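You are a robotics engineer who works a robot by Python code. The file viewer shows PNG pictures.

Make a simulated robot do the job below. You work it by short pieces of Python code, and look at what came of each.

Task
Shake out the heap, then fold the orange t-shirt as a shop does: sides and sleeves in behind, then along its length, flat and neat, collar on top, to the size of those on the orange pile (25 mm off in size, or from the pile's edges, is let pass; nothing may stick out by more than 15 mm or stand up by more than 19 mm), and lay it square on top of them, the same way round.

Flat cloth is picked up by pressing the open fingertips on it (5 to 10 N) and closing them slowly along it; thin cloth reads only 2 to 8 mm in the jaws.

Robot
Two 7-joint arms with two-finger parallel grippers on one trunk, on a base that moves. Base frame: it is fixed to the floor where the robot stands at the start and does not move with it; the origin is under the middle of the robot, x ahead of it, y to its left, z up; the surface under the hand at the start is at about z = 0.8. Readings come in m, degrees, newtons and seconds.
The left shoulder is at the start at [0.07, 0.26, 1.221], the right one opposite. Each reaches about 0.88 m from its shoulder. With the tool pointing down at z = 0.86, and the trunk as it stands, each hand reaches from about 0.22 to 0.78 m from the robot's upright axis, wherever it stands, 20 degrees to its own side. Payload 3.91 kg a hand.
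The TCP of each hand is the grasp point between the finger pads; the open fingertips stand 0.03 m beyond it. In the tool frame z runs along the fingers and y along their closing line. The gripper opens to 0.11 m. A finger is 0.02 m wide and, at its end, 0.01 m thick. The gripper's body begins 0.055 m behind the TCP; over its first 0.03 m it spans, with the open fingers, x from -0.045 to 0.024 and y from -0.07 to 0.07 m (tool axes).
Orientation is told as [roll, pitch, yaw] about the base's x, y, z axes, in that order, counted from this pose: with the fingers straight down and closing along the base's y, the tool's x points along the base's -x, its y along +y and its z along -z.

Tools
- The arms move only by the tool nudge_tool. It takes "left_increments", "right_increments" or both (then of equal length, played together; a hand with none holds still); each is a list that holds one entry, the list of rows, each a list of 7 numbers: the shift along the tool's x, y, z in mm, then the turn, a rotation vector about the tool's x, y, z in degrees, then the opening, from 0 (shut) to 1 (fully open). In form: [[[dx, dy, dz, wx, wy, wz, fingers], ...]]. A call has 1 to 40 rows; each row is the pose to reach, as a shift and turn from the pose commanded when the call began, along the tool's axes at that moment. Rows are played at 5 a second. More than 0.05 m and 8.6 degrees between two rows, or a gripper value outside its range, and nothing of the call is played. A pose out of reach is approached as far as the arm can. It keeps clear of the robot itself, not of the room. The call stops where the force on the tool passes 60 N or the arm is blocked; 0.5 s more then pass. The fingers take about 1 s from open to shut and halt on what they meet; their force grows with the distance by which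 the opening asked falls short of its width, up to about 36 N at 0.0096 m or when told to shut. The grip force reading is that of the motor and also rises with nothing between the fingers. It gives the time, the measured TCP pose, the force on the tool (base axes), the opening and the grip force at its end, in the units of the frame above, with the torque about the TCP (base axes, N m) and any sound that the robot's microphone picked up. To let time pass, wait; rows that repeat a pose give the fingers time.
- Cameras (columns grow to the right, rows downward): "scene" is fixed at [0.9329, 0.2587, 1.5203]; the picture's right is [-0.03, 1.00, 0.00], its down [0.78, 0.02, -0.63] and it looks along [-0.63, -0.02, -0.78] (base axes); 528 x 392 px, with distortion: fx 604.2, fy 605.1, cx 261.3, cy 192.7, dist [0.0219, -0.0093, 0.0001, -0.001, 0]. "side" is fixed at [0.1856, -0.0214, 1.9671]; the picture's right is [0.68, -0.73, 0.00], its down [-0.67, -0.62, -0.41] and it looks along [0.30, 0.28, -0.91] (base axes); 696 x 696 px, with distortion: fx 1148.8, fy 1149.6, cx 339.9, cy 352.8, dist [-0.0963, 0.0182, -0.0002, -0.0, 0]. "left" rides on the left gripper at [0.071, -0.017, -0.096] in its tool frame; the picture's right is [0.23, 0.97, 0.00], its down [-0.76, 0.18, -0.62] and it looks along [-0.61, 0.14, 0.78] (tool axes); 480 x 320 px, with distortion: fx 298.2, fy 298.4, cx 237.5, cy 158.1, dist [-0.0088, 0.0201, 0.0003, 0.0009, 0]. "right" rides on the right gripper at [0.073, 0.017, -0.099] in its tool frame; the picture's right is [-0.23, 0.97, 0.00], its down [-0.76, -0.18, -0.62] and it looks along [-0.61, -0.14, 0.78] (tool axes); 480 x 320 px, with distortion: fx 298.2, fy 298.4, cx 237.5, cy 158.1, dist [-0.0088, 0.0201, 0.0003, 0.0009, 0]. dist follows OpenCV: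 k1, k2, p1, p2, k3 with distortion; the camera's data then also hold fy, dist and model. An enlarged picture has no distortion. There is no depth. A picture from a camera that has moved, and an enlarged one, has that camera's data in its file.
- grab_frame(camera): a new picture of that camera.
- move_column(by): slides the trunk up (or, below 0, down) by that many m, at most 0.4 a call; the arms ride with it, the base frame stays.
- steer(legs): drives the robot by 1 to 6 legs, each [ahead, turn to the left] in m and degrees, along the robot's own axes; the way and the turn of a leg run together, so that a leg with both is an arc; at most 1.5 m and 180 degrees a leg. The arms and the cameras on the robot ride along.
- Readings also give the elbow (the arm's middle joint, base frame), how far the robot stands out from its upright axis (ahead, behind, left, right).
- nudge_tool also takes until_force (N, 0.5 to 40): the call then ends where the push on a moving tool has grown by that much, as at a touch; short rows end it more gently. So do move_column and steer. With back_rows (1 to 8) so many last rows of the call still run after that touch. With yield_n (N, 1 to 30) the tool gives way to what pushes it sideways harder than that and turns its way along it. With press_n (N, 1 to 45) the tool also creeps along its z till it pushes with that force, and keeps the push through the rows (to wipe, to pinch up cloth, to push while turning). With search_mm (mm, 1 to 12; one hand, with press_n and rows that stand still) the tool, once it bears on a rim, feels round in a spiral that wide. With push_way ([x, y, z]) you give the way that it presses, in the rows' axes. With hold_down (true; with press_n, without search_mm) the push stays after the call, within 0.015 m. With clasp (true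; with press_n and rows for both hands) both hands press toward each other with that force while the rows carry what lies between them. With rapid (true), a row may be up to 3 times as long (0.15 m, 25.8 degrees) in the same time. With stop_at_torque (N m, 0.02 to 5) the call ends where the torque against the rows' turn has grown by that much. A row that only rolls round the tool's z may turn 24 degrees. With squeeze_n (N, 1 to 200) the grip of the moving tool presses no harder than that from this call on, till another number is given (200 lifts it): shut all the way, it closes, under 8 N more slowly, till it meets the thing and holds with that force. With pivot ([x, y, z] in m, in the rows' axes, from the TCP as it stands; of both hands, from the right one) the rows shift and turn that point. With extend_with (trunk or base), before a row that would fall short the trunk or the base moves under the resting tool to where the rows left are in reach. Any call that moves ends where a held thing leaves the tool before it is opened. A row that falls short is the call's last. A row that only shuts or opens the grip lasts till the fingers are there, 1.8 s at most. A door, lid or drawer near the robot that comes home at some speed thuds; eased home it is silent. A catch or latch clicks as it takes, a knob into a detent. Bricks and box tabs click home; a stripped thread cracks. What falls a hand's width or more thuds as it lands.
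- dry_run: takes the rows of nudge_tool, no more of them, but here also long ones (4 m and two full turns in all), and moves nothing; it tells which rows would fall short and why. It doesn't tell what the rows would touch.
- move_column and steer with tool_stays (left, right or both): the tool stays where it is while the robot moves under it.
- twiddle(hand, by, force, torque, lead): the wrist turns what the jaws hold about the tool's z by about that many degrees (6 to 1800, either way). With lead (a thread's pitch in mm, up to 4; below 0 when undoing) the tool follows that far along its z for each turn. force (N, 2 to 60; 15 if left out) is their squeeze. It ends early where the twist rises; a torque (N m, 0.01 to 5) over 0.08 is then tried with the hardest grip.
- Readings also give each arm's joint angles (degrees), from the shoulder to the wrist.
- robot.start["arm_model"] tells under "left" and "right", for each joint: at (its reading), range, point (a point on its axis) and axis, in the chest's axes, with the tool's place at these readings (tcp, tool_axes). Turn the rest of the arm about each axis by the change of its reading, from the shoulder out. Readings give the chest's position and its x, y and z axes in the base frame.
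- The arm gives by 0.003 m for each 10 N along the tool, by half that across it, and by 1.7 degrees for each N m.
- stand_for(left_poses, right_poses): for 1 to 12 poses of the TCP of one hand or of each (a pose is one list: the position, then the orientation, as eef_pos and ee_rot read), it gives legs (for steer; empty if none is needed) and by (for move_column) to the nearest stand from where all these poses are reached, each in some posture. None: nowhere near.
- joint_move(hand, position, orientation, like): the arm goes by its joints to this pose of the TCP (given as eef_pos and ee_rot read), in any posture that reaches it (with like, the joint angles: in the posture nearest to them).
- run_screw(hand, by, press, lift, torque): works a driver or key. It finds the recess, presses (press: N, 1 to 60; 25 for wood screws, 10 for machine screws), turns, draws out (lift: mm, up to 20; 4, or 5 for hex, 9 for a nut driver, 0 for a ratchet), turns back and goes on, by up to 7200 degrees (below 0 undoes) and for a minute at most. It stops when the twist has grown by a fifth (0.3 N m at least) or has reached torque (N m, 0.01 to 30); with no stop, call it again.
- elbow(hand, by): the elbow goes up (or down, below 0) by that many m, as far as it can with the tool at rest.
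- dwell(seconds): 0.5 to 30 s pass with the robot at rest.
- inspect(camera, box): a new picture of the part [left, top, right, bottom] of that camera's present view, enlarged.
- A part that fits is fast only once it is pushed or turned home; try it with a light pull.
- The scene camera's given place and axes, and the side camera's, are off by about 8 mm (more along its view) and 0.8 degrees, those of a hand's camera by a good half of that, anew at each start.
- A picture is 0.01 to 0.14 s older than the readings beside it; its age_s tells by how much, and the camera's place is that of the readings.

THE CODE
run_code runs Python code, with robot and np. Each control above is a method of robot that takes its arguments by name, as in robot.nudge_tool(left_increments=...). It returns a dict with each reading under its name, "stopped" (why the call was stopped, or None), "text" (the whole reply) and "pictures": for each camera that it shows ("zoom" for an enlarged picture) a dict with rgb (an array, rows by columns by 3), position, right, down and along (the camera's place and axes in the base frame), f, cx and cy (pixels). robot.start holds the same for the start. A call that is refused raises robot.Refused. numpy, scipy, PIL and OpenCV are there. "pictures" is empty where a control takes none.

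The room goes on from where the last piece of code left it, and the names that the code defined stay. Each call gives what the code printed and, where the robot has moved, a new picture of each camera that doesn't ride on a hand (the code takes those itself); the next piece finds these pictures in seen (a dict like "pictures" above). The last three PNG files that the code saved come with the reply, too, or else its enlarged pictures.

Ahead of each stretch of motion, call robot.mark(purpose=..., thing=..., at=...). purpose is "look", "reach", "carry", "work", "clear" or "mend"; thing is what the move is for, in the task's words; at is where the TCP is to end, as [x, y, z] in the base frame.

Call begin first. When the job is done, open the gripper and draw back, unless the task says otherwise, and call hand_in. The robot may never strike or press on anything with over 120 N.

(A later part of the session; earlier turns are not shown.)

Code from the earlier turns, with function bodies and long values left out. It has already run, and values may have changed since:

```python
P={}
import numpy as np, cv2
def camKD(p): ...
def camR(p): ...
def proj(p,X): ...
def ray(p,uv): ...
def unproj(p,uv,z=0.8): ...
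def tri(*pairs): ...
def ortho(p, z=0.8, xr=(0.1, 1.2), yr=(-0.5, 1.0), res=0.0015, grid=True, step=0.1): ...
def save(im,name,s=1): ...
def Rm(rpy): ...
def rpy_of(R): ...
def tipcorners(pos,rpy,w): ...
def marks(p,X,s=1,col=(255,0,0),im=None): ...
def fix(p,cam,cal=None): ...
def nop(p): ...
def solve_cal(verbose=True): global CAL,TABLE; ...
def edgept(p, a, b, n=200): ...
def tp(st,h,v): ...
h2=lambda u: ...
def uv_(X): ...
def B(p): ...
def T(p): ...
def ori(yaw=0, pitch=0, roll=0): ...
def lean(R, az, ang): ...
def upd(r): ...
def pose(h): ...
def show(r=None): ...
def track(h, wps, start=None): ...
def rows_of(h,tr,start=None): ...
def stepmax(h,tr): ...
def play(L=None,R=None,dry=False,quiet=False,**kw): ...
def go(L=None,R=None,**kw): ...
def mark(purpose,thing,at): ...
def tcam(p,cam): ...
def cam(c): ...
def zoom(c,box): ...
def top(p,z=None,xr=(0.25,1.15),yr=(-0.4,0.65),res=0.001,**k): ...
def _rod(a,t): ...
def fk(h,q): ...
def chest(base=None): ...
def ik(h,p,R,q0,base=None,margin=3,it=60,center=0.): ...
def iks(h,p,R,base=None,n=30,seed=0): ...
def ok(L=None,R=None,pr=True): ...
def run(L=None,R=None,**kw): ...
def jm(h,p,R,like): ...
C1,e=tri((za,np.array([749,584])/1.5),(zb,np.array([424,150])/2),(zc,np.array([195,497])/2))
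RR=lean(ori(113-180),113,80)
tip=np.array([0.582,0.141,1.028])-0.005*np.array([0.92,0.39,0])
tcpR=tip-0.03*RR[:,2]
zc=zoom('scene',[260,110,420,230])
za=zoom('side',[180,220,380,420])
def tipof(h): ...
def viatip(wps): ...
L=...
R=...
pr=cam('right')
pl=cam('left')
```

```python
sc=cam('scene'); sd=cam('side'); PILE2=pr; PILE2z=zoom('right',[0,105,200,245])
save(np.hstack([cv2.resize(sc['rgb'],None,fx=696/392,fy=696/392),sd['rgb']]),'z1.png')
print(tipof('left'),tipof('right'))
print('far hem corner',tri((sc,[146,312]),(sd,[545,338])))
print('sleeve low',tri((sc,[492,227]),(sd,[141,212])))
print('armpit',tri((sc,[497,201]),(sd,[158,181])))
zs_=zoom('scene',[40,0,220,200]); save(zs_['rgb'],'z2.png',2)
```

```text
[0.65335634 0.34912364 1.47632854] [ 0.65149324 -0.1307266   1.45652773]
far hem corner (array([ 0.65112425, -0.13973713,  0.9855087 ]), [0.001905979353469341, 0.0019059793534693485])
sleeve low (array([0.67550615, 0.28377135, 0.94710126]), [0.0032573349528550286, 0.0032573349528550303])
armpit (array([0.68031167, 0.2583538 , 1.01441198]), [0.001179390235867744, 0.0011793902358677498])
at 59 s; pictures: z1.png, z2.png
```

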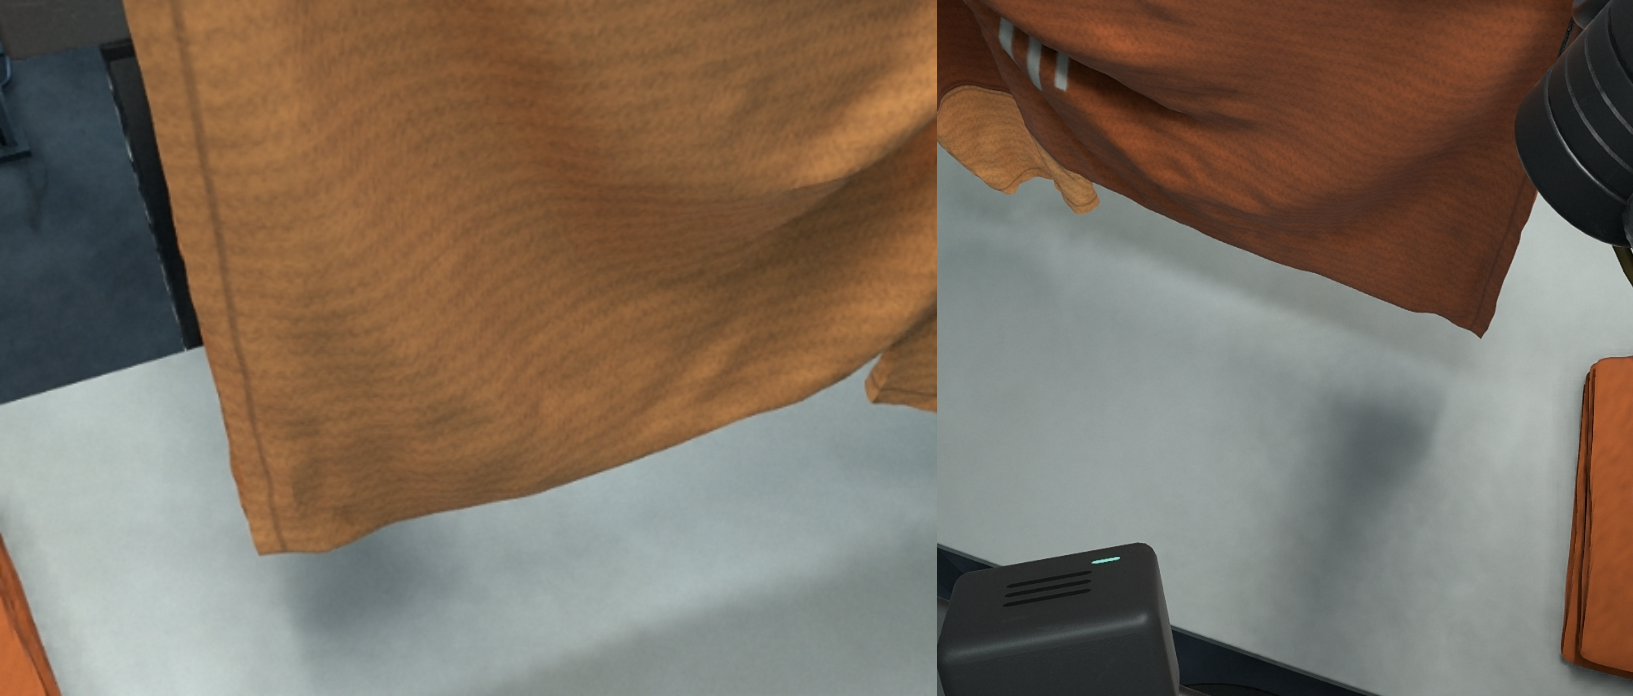

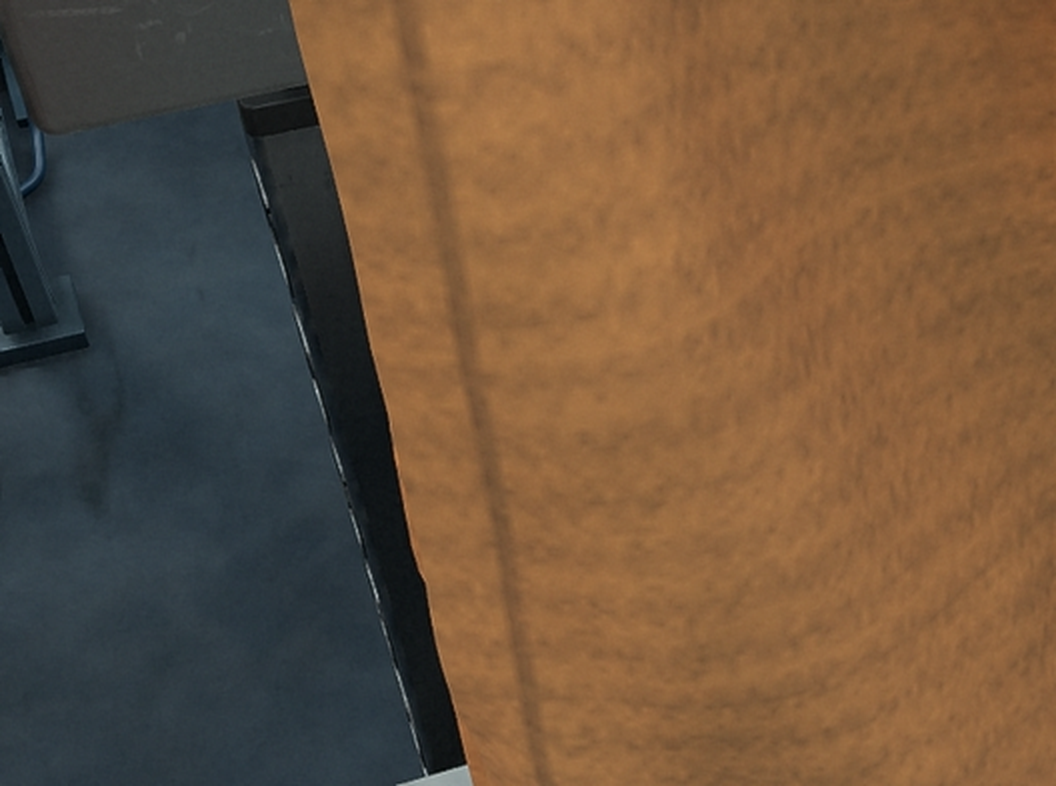

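```python
pL,RLc=pose('left'); pR,RRc=pose('right')
sh=[(0.02,0.03),(0.08,0.06),(0.08,0.06),(-0.02,-0.03),(-0.02,-0.03),(0.08,0.06),(0.08,0.06),(-0.02,-0.03),(-0.02,-0.03),(0.07,0.05),(0.07,0.05),(0.04,0.0),(0.04,0.0)]
L=[(pL+np.array([a,0.0,b]),RLc,0.) for a,b in sh]; R=[(pR+np.array([a,-0.01,b]),RRc,0.) for a,b in sh]
mark('work','shake out the t-shirt',R[-1][0])
run(L,R,rapid=True)
pr=cam('right'); pl=cam('left'); save(np.hstack([pl['rgb'],pr['rgb']]),'r.png',2)
```

```text
NOT PLAYED: left hand would fall short: row 2, 3, 6, 7, 10, 11 (row 2: joint 3 at its end (1 is at the shoulder); short by 0.034 m and 0.0 degrees; another posture of the arm reaches the last pose; with extend_with the robot looks for a place from which the rows are in reach)
Traceback (most recent call last):
  File "code32", line 6, in <module>
    run(L,R,rapid=True)
    ~~~^^^^^^^^^^^^^^^^
RuntimeError: dry run failed
at 59 s; pictures: scene, side
```

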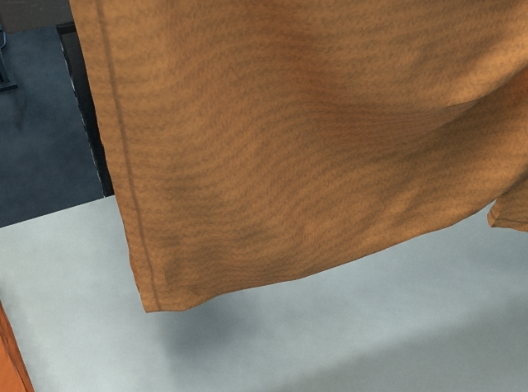

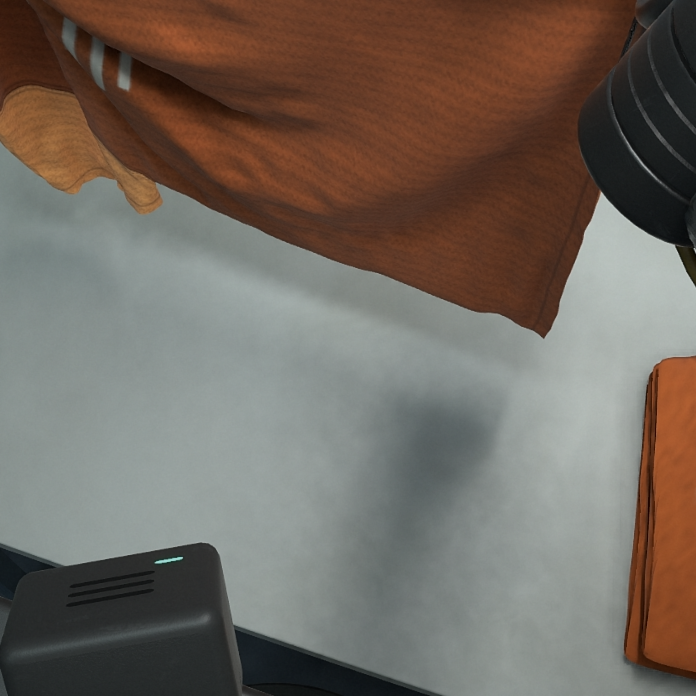

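```python
up=(0.08,0.02,18); dn=(0.0,-0.07,4)
sh=[(0.0,-0.05,2),up,up,dn,dn,up,up,dn,dn,up,up,(0.07,-0.02,18),(0.07,-0.02,18)]
L=[(pL+np.array([a,0.0,b]),lean(RLc,0,c),0.) for a,b,c in sh]; R=[(pR+np.array([a,-0.01,b]),lean(RRc,0,c),0.) for a,b,c in sh]
mark('work','shake out the t-shirt',R[-1][0])
run(L,R,rapid=True)
pr=cam('right'); pl=cam('left'); save(np.hstack([pl['rgb'],pr['rgb']]),'r.png',2)
```

```text
stopped: None
left [0.7052 0.3529 1.4777] ypr [ 85.5  -5.5 -59.6] w 0.0056 gf 23.0 F [-1.4 -1.1  1.1] elb [0.31 0.48 1.47] q [153.1, 44.7, -111.8, 82.9, -67.1, 9.8, -138.3]
right [ 0.7026 -0.1434  1.4581] ypr [-85.5  -5.7  60. ] w 0.0029 gf 12.3 F [ 0.2  0.5 -0.2] elb [ 0.34 -0.36  1.55] q [154.1, 16.4, -115.7, 90.1, -58.5, 6.0, -103.4]
t 62.5 base [ 0.1   -0.019] -0.4 chest z 1.2212
at 63 s; pictures: scene, side, r.png
```

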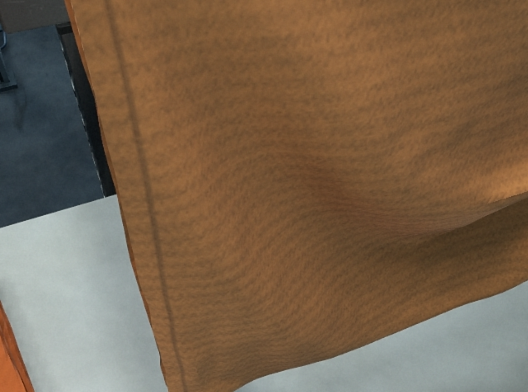

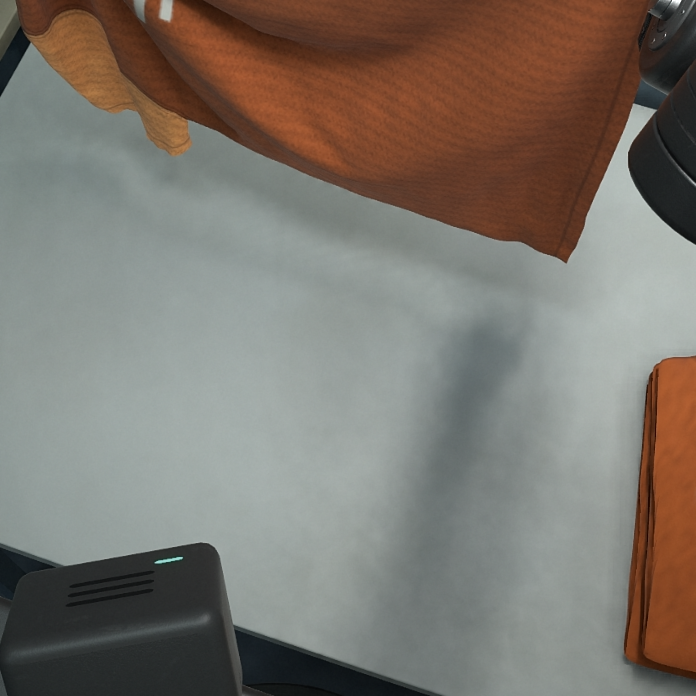

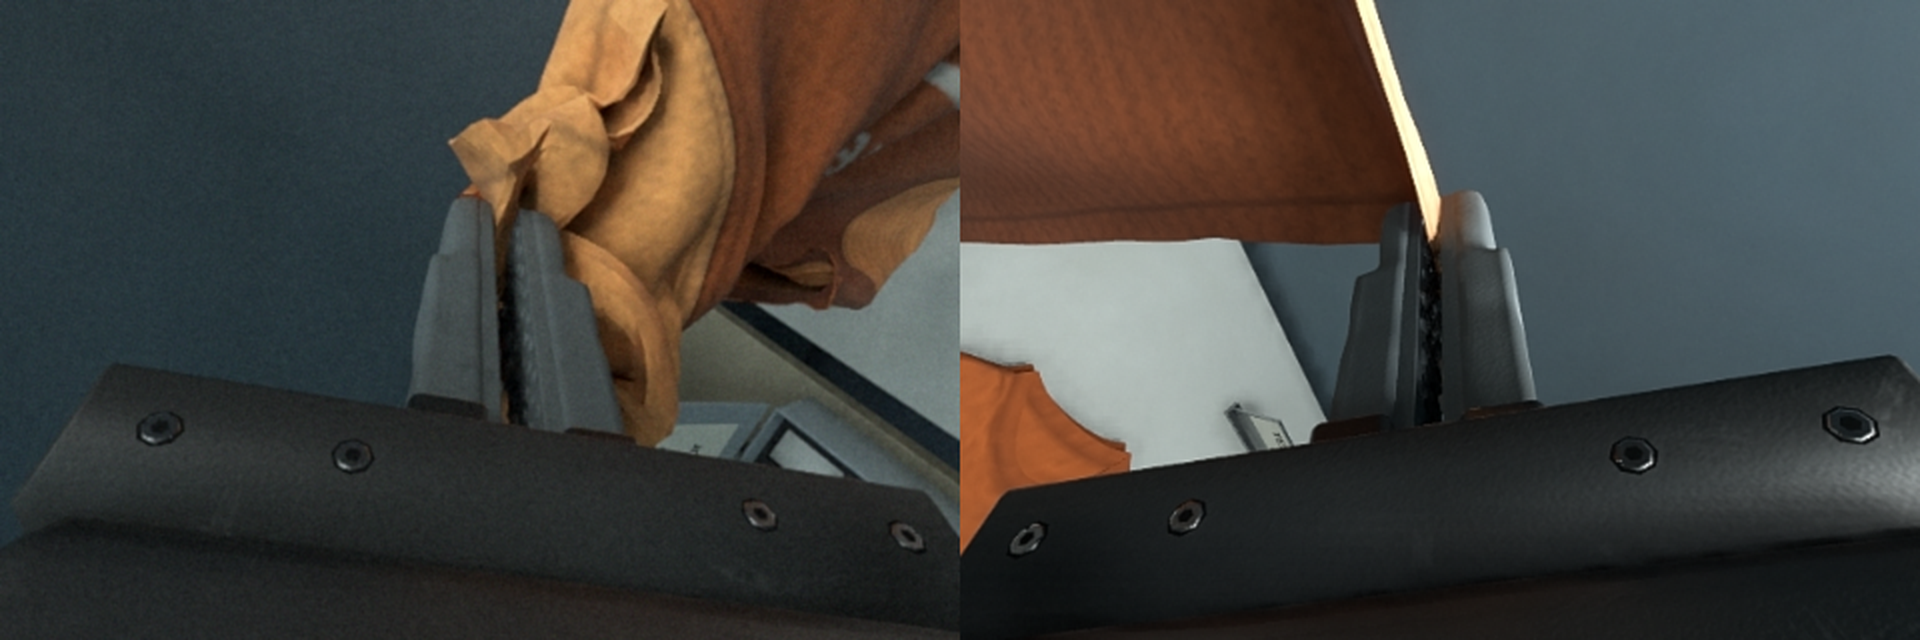

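```python
def RLo(l,y=-268): return lean(ori(y),0,l)
def RRo(l,y=-90): return lean(ori(y),0,l)
L=track('left',viatip([(8,[0.91,0.29,1.37],RLo(75),0),(3,[0.90,0.29,1.29],RLo(70),0),(8,[0.70,0.29,1.06],RLo(42),0),(10,[0.44,0.29,0.825],RLo(10),0)]))
R=track('right',viatip([(8,[0.91,-0.20,1.35],RRo(75),0),(3,[0.90,-0.20,1.28],RRo(70),0),(8,[0.70,-0.20,1.05],RRo(42),0),(10,[0.44,-0.20,0.82],RRo(10),0)]))
print(stepmax('left',L),stepmax('right',R))
mark('work','lay the t-shirt out face down',[0.44,0.29,0.85])
run(L,R)
sd=cam('side'); save(top(sd),'o.png')
pr=cam('right'); pl=cam('left'); save(np.hstack([pl['rgb'],pr['rgb']]),'r.png',2)
```

```text
(np.float64(0.0417), np.float64(3.5)) (np.float64(0.0421), np.float64(3.5))
stopped: None
left [0.4351 0.2902 0.8513] ypr [ 91.8  -0.5 -10. ] w 0.0056 gf 22.2 F [ 0.4 -0.6  1.3] elb [0.44 0.51 1.2 ] q [90.2, 49.5, -124.6, 141.2, -65.7, -36.1, -92.0]
right [ 0.4322 -0.1999  0.8465] ypr [-90.    0.1   9.8] w 0.0029 gf 11.4 F [0.6 0.6 0.1] elb [ 0.54 -0.35  1.22] q [93.2, 12.7, -129.6, 138.7, -65.2, -34.4, -60.0]
t 70.6 base [ 0.1   -0.019] -0.4 chest z 1.2212
at 71 s; pictures: scene, side, o.png, r.png
```

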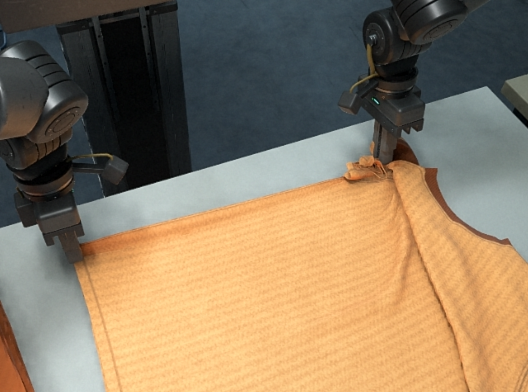

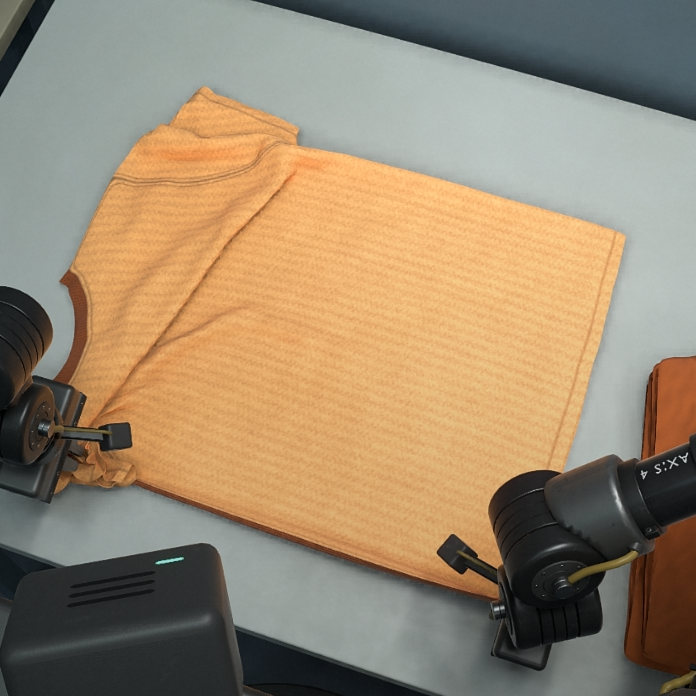

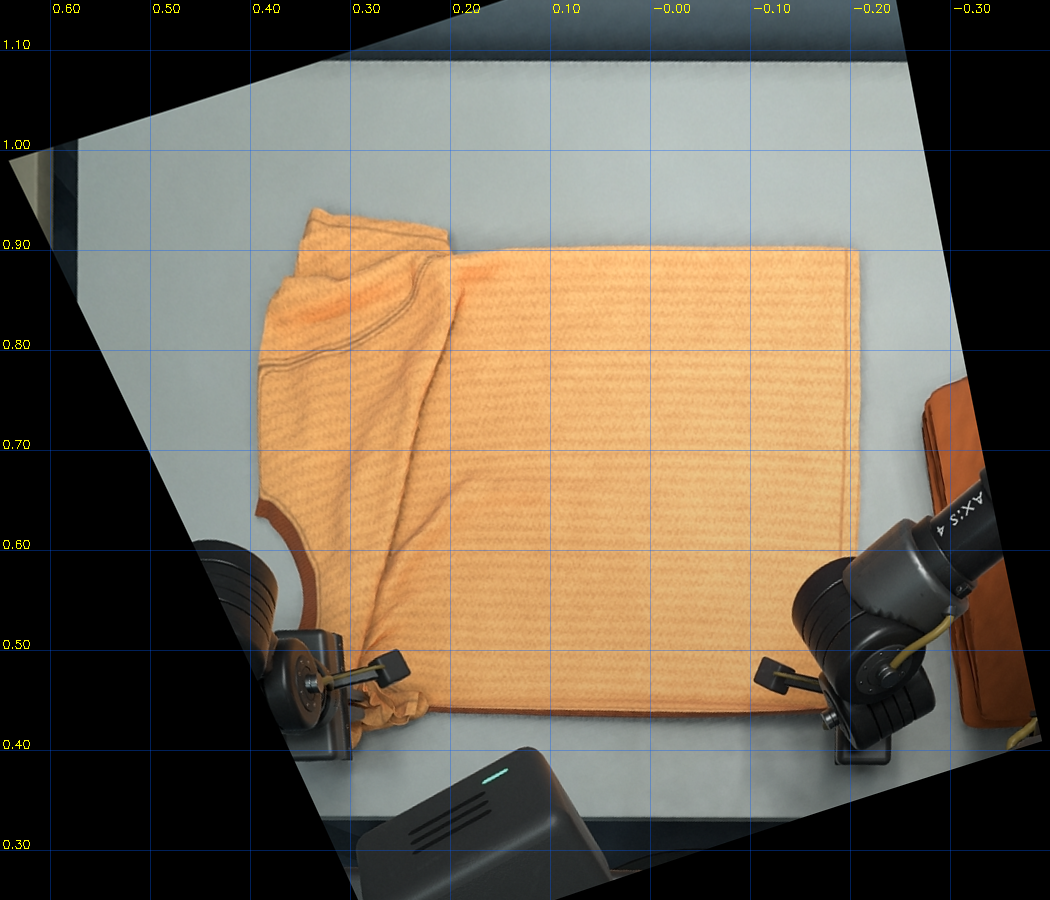

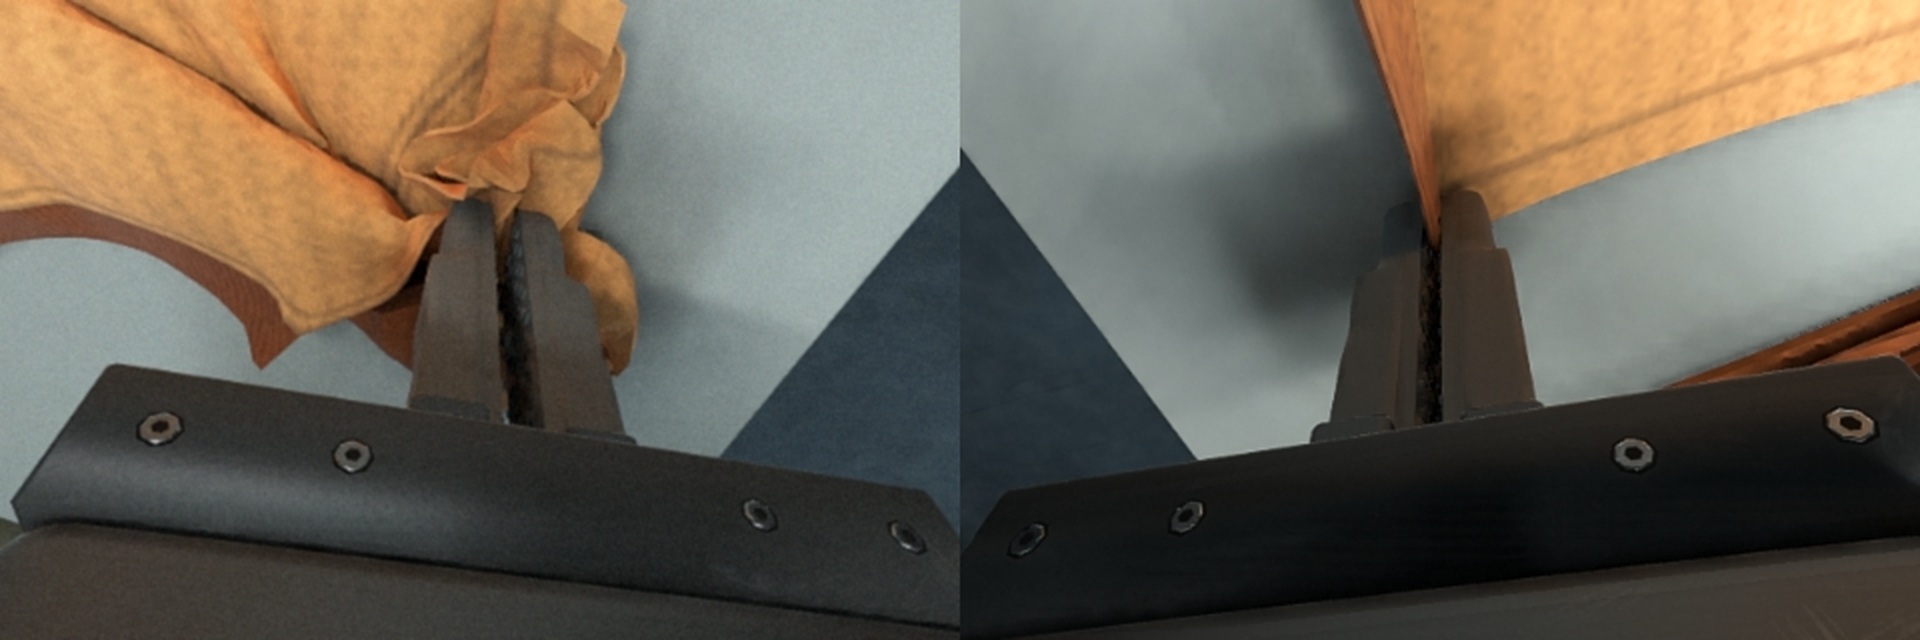

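```python
mark('clear','t-shirt sleeve',[0.43,0.42,1.02])
run(track('left',[(3,None,None,0.4),(3,[0.43,0.30,0.92],None,0.4),(5,[0.43,0.42,1.02],ori(-268),0.5)]),None)
sd=cam('side'); save(top(sd,xr=(0.3,1.05),yr=(0.05,0.6),res=0.0007,step=0.05),'o.png')
pl=cam('left'); save(pl['rgb'],'l.png',2)
za=zoom('scene',[325,100,528,260]); save(za['rgb'],'z1.png',2)
```

```text
NOT PLAYED: left hand would fall short: row 5, 6, 7, 8, 9, 10 (row 5: joint 3, 4 at its end (1 is at the shoulder); short by 0.015 m and 0.0 degrees; another posture of the arm reaches the last pose; with extend_with the robot looks for a place from which the rows are in reach)
Traceback (most recent call last):
  File "code35", line 3, in <module>
    run(track('left',[(3,None,None,0.4),(3,[0.43,0.30,0.92],None,0.4),(5,[0.43,0.42,1.02],ori(-268),0.5)]),None)
    ~~~^^^^^^^^^^^^^^^^^^^^^^^^^^^^^^^^^^^^^^^^^^^^^^^^^^^^^^^^^^^^^^^^^^^^^^^^^^^^^^^^^^^^^^^^^^^^^^^^^^^^^^^^^
RuntimeError: dry run failed
at 71 s; pictures: scene, side
```

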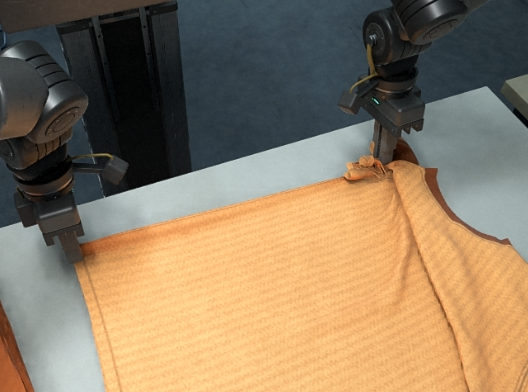

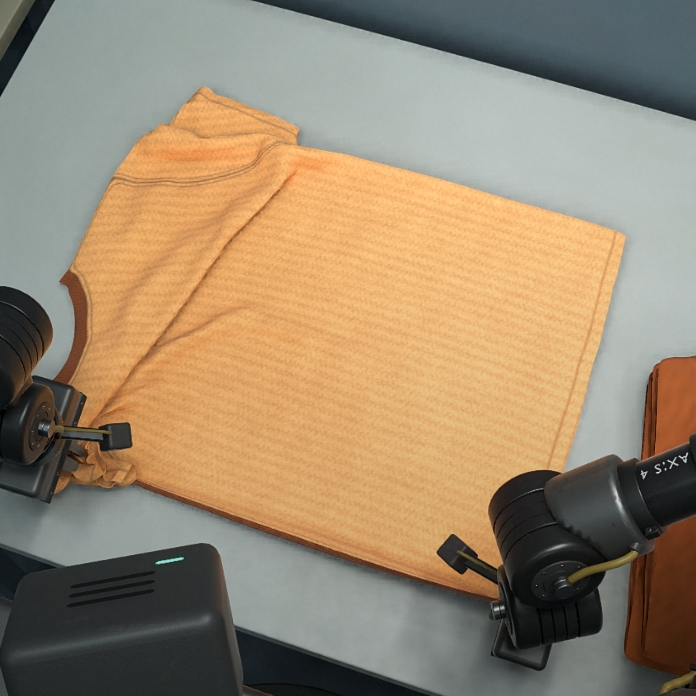

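```python
mark('clear','t-shirt sleeve',[0.47,0.42,1.0])
run(track('left',[(3,None,None,0.4),(3,[0.44,0.31,0.92],RLo(-4),0.4),(5,[0.47,0.42,1.0],RLo(-8),0.5)]),None)
sd=cam('side'); save(top(sd,xr=(0.3,1.05),yr=(0.05,0.6),res=0.0007,step=0.05),'o.png')
pl=cam('left'); save(pl['rgb'],'l.png',2)
za=zoom('scene',[325,100,528,260]); save(za['rgb'],'z1.png',2)
```

```text
stopped: None
left [0.4683 0.4196 0.9999] ypr [92.1  0.3  8.1] w 0.0547 gf 0.0 F [ 0.1 -0.  -0.3] elb [0.33 0.57 1.32] q [127.4, 65.0, -131.4, 124.0, -80.9, 15.2, -123.9]
right [ 0.4325 -0.2002  0.846 ] ypr [-89.9   0.1   9.7] w 0.0029 gf 11.7 F [0.7 0.2 0.3] elb [ 0.54 -0.35  1.22] q [93.1, 12.8, -129.6, 138.6, -65.2, -34.3, -60.1]
t 79.4 base [ 0.1   -0.019] -0.4 chest z 1.2211
at 79 s; pictures: scene, side, o.png, l.png, z1.png
```

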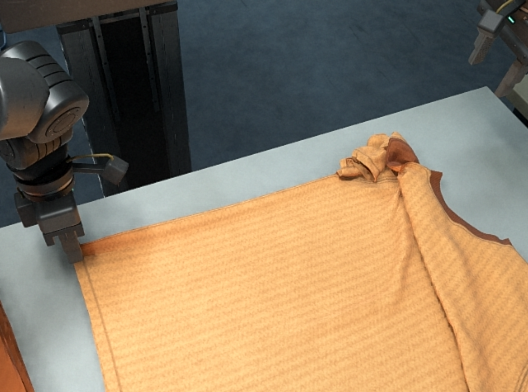

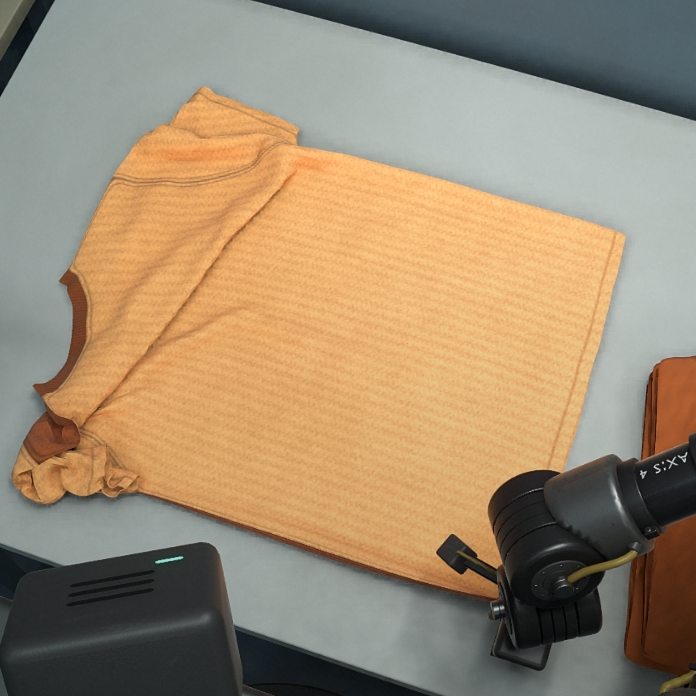

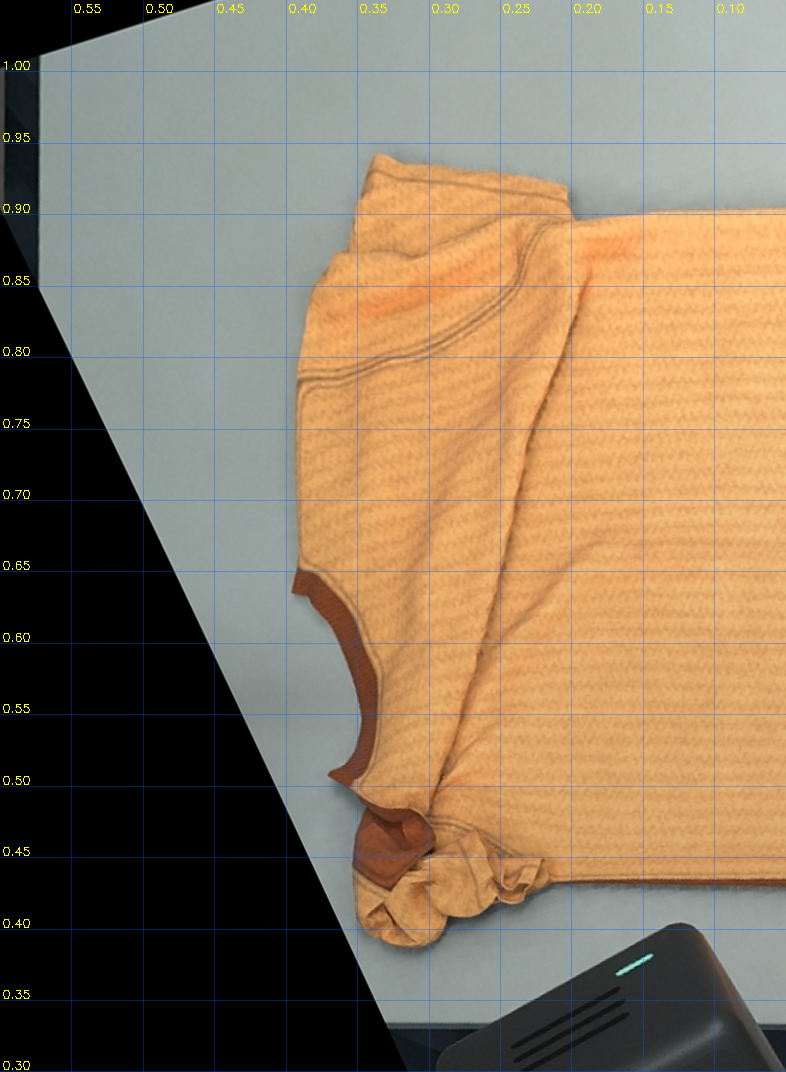

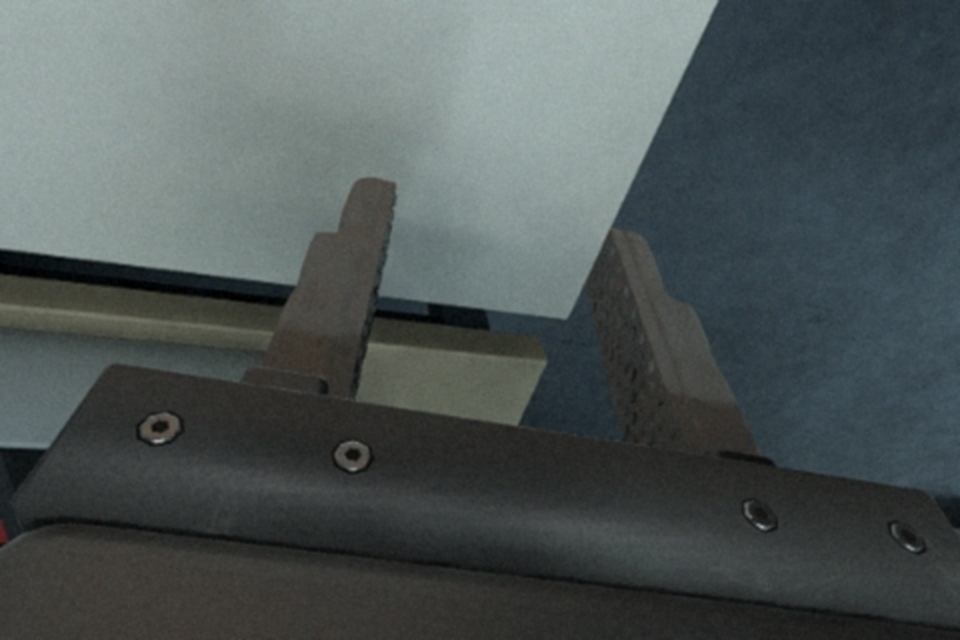

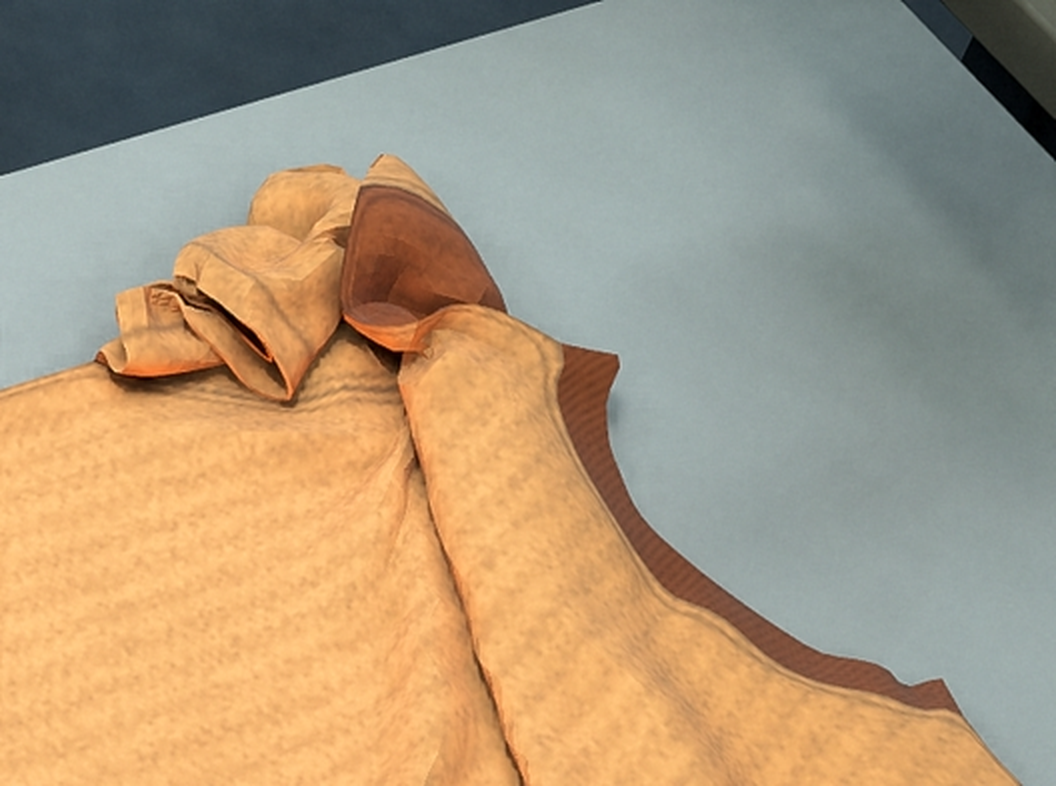

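```python
za=zoom('side',[5,385,145,525]); zb=zoom('scene',[332,122,432,197])
save(za['rgb'],'z1.png',1.8); save(zb['rgb'],'z2.png',2.4)
save(top(za,z=0.815,xr=(0.37,0.53),yr=(0.2,0.38),res=0.00017,step=0.02),'o.png')
```

```text
at 79 s; pictures: z1.png, z2.png, o.png
```

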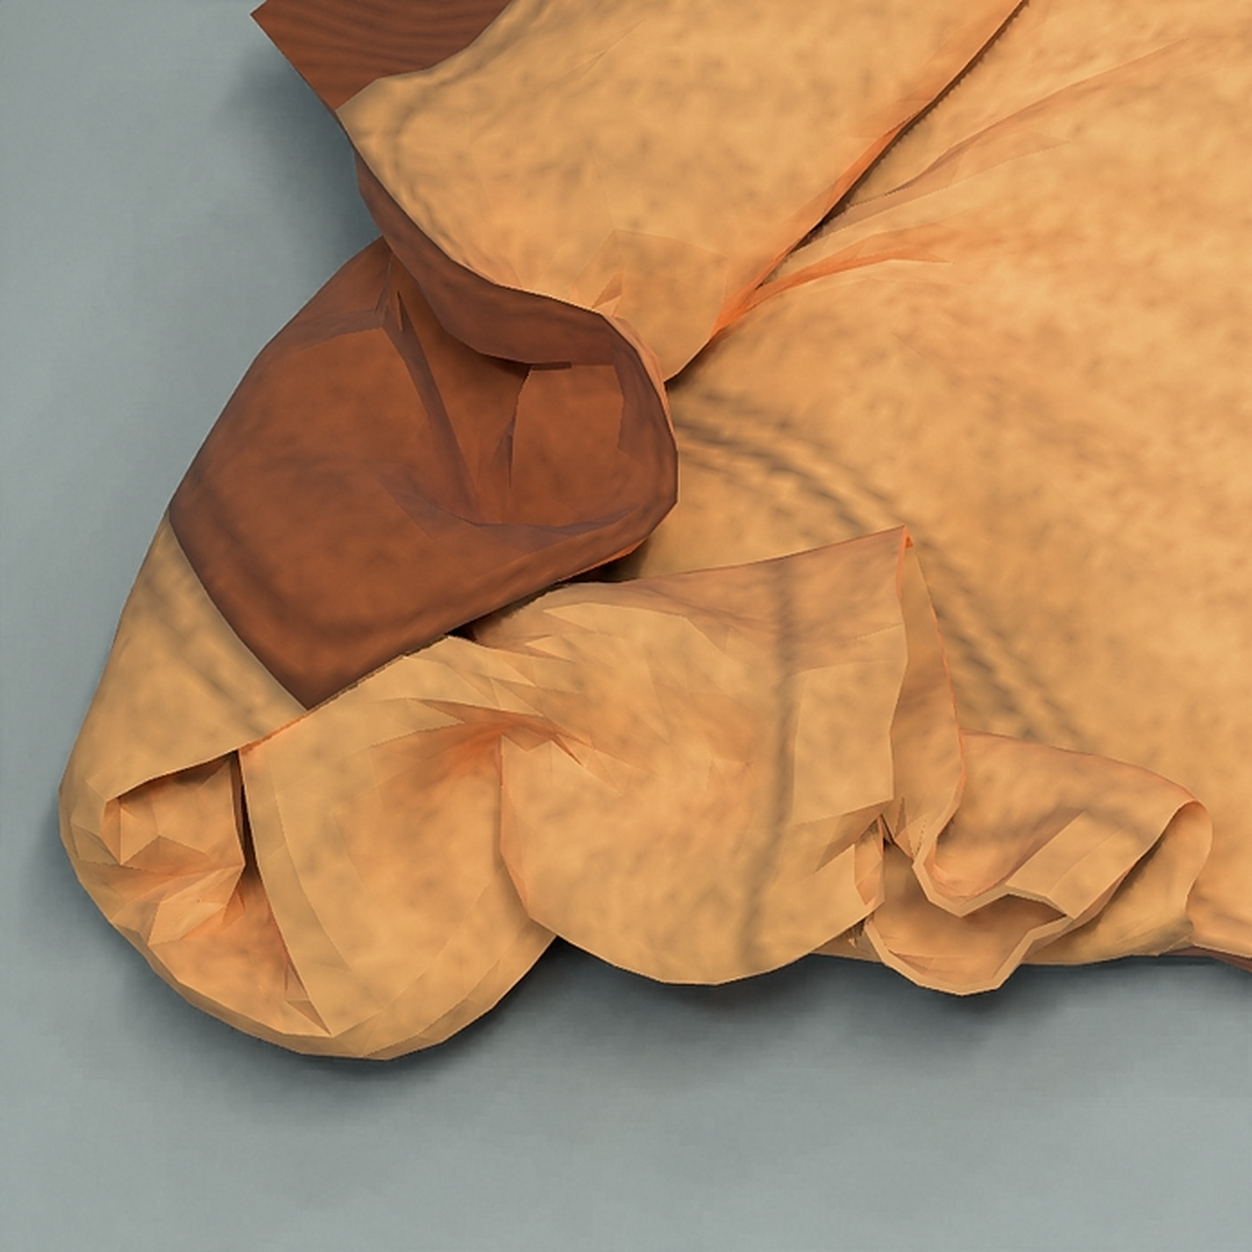

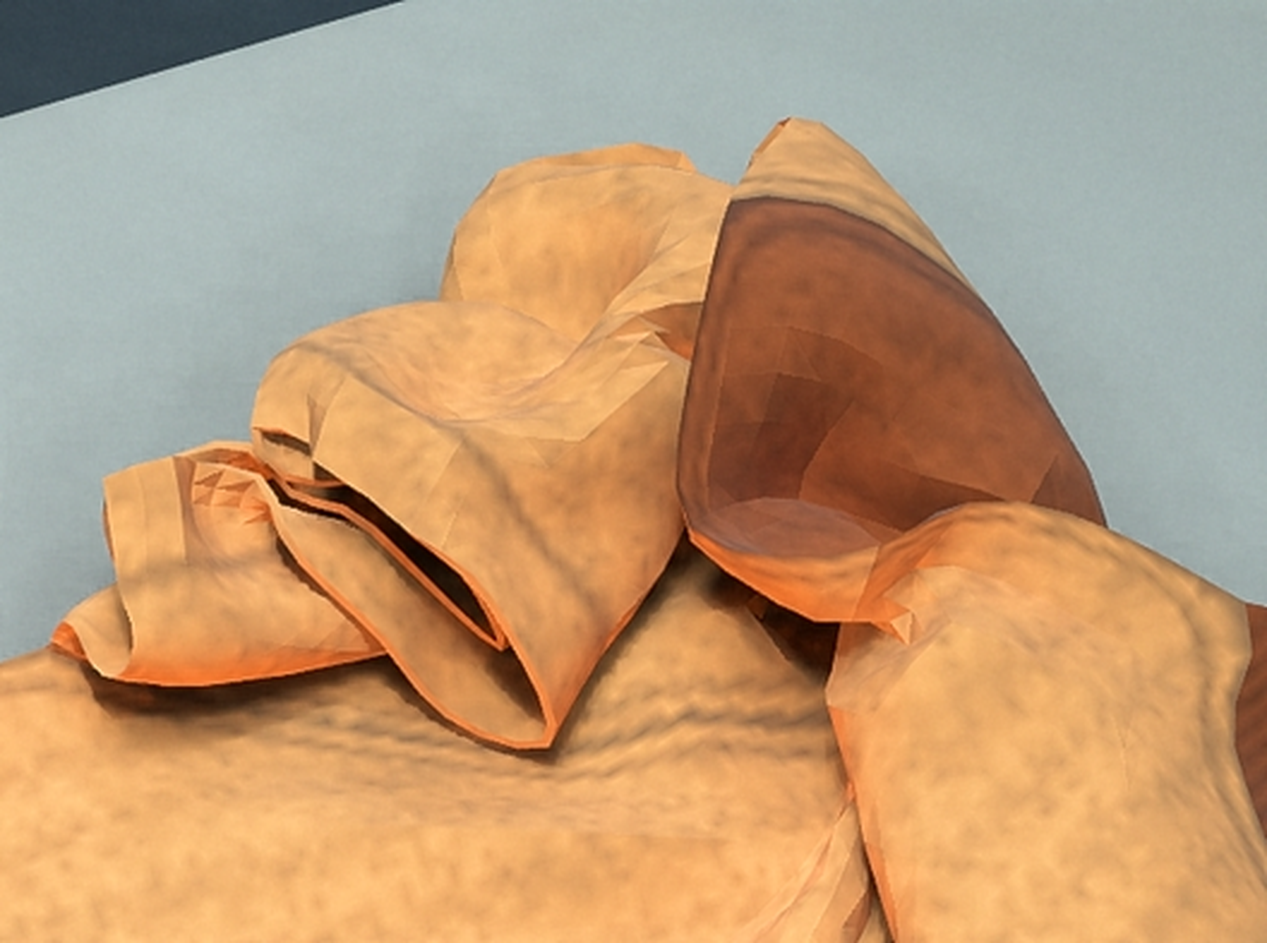

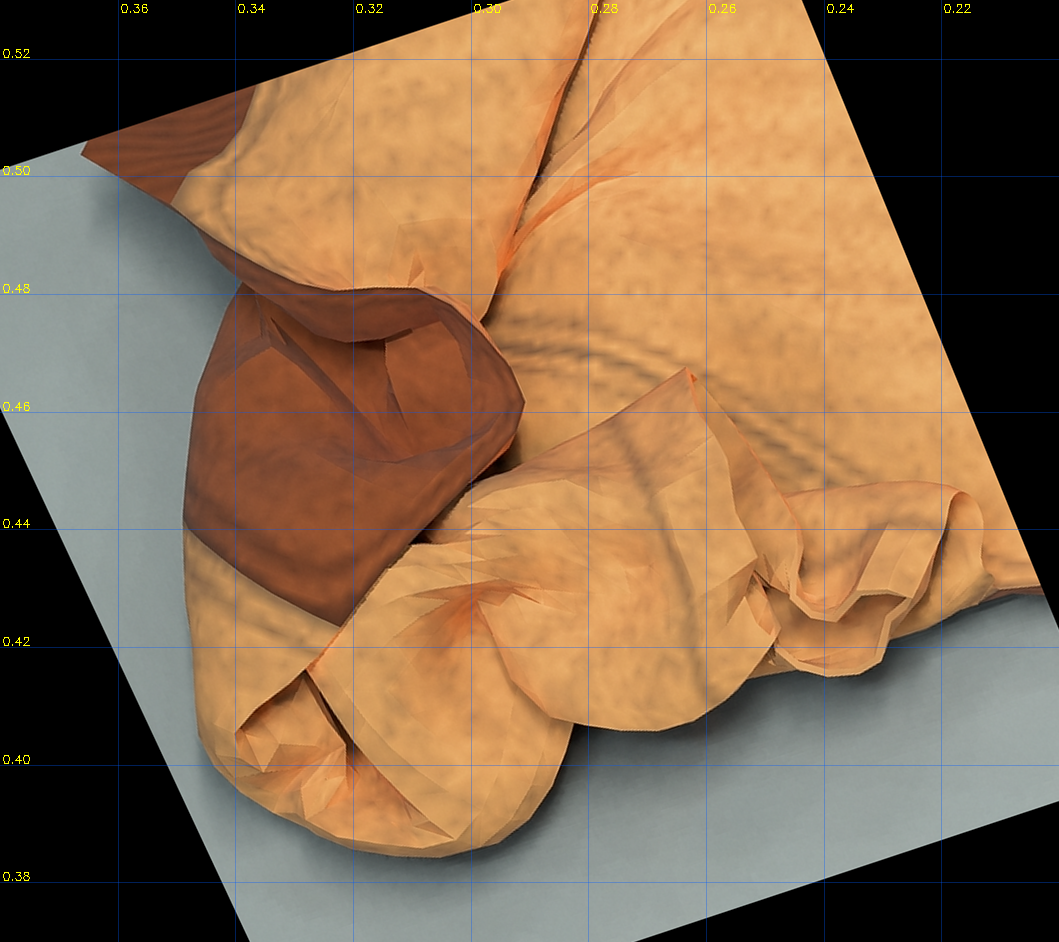

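```python
def t2(a,b): 
    X,e=tri((za,np.array(a)/1.8),(zb,np.array(b)/2.4)); return X.round(4),round(e[0]*1000,1)
for n,a,b in [('shoulder pt',[305,708],[731,200]),('P2',[677,480],[690,535]),('P2b',[640,545],[678,480]),('P3',[600,312],[925,520]),('P3b',[640,345],[880,545]),('arm',[168,518],[965,275]),('collar tip',[251,14],[1400,620]),('sleeve tip',[906,526],[551,748]),
 ('mid',[470,625],[697,340]),('roll',[245,750],[790,118]),('hem up',[890,800],[315,400]),('low corner',[1205,805],[128,665]),('cuff',[1010,890],[105,478])]:
    print(n,t2(a,b))
```

```text
shoulder pt (array([0.4173, 0.3123, 0.8415]), 0.7)
P2 (array([0.4591, 0.2846, 0.8328]), 1.3)
P2b (array([0.4506, 0.2866, 0.8328]), 0.2)
P3 (array([0.4746, 0.3023, 0.8427]), 2.5)
P3b (array([0.4733, 0.2976, 0.8387]), 2.6)
arm (array([0.4349, 0.3388, 0.8351]), 1.6)
collar tip (array([0.5002, 0.3615, 0.8274]), 0.3)
sleeve tip (array([0.4683, 0.2635, 0.8109]), 1.0)
mid (array([0.4337, 0.2992, 0.837 ]), 1.1)
roll (array([0.4109, 0.3192, 0.8459]), 3.3)
hem up (array([0.4289, 0.2442, 0.842 ]), 0.8)
low corner (array([0.4446, 0.2137, 0.822 ]), 0.0)
cuff (array([0.4239, 0.2243, 0.8327]), 4.2)
at 79 s; pictures: none, as the robot has not moved
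```

```python
s0=tcam(P['scene'],'scene'); s1=cam('scene')
a=np.hstack([s0['rgb'][0:230,40:240],s1['rgb'][0:230,20:220]]).astype(float); a=np.clip((a/255)**0.45*300,0,255).astype(np.uint8)
save(a,'z1.png',4)
```

```text
at 79 s; pictures: z1.png
```

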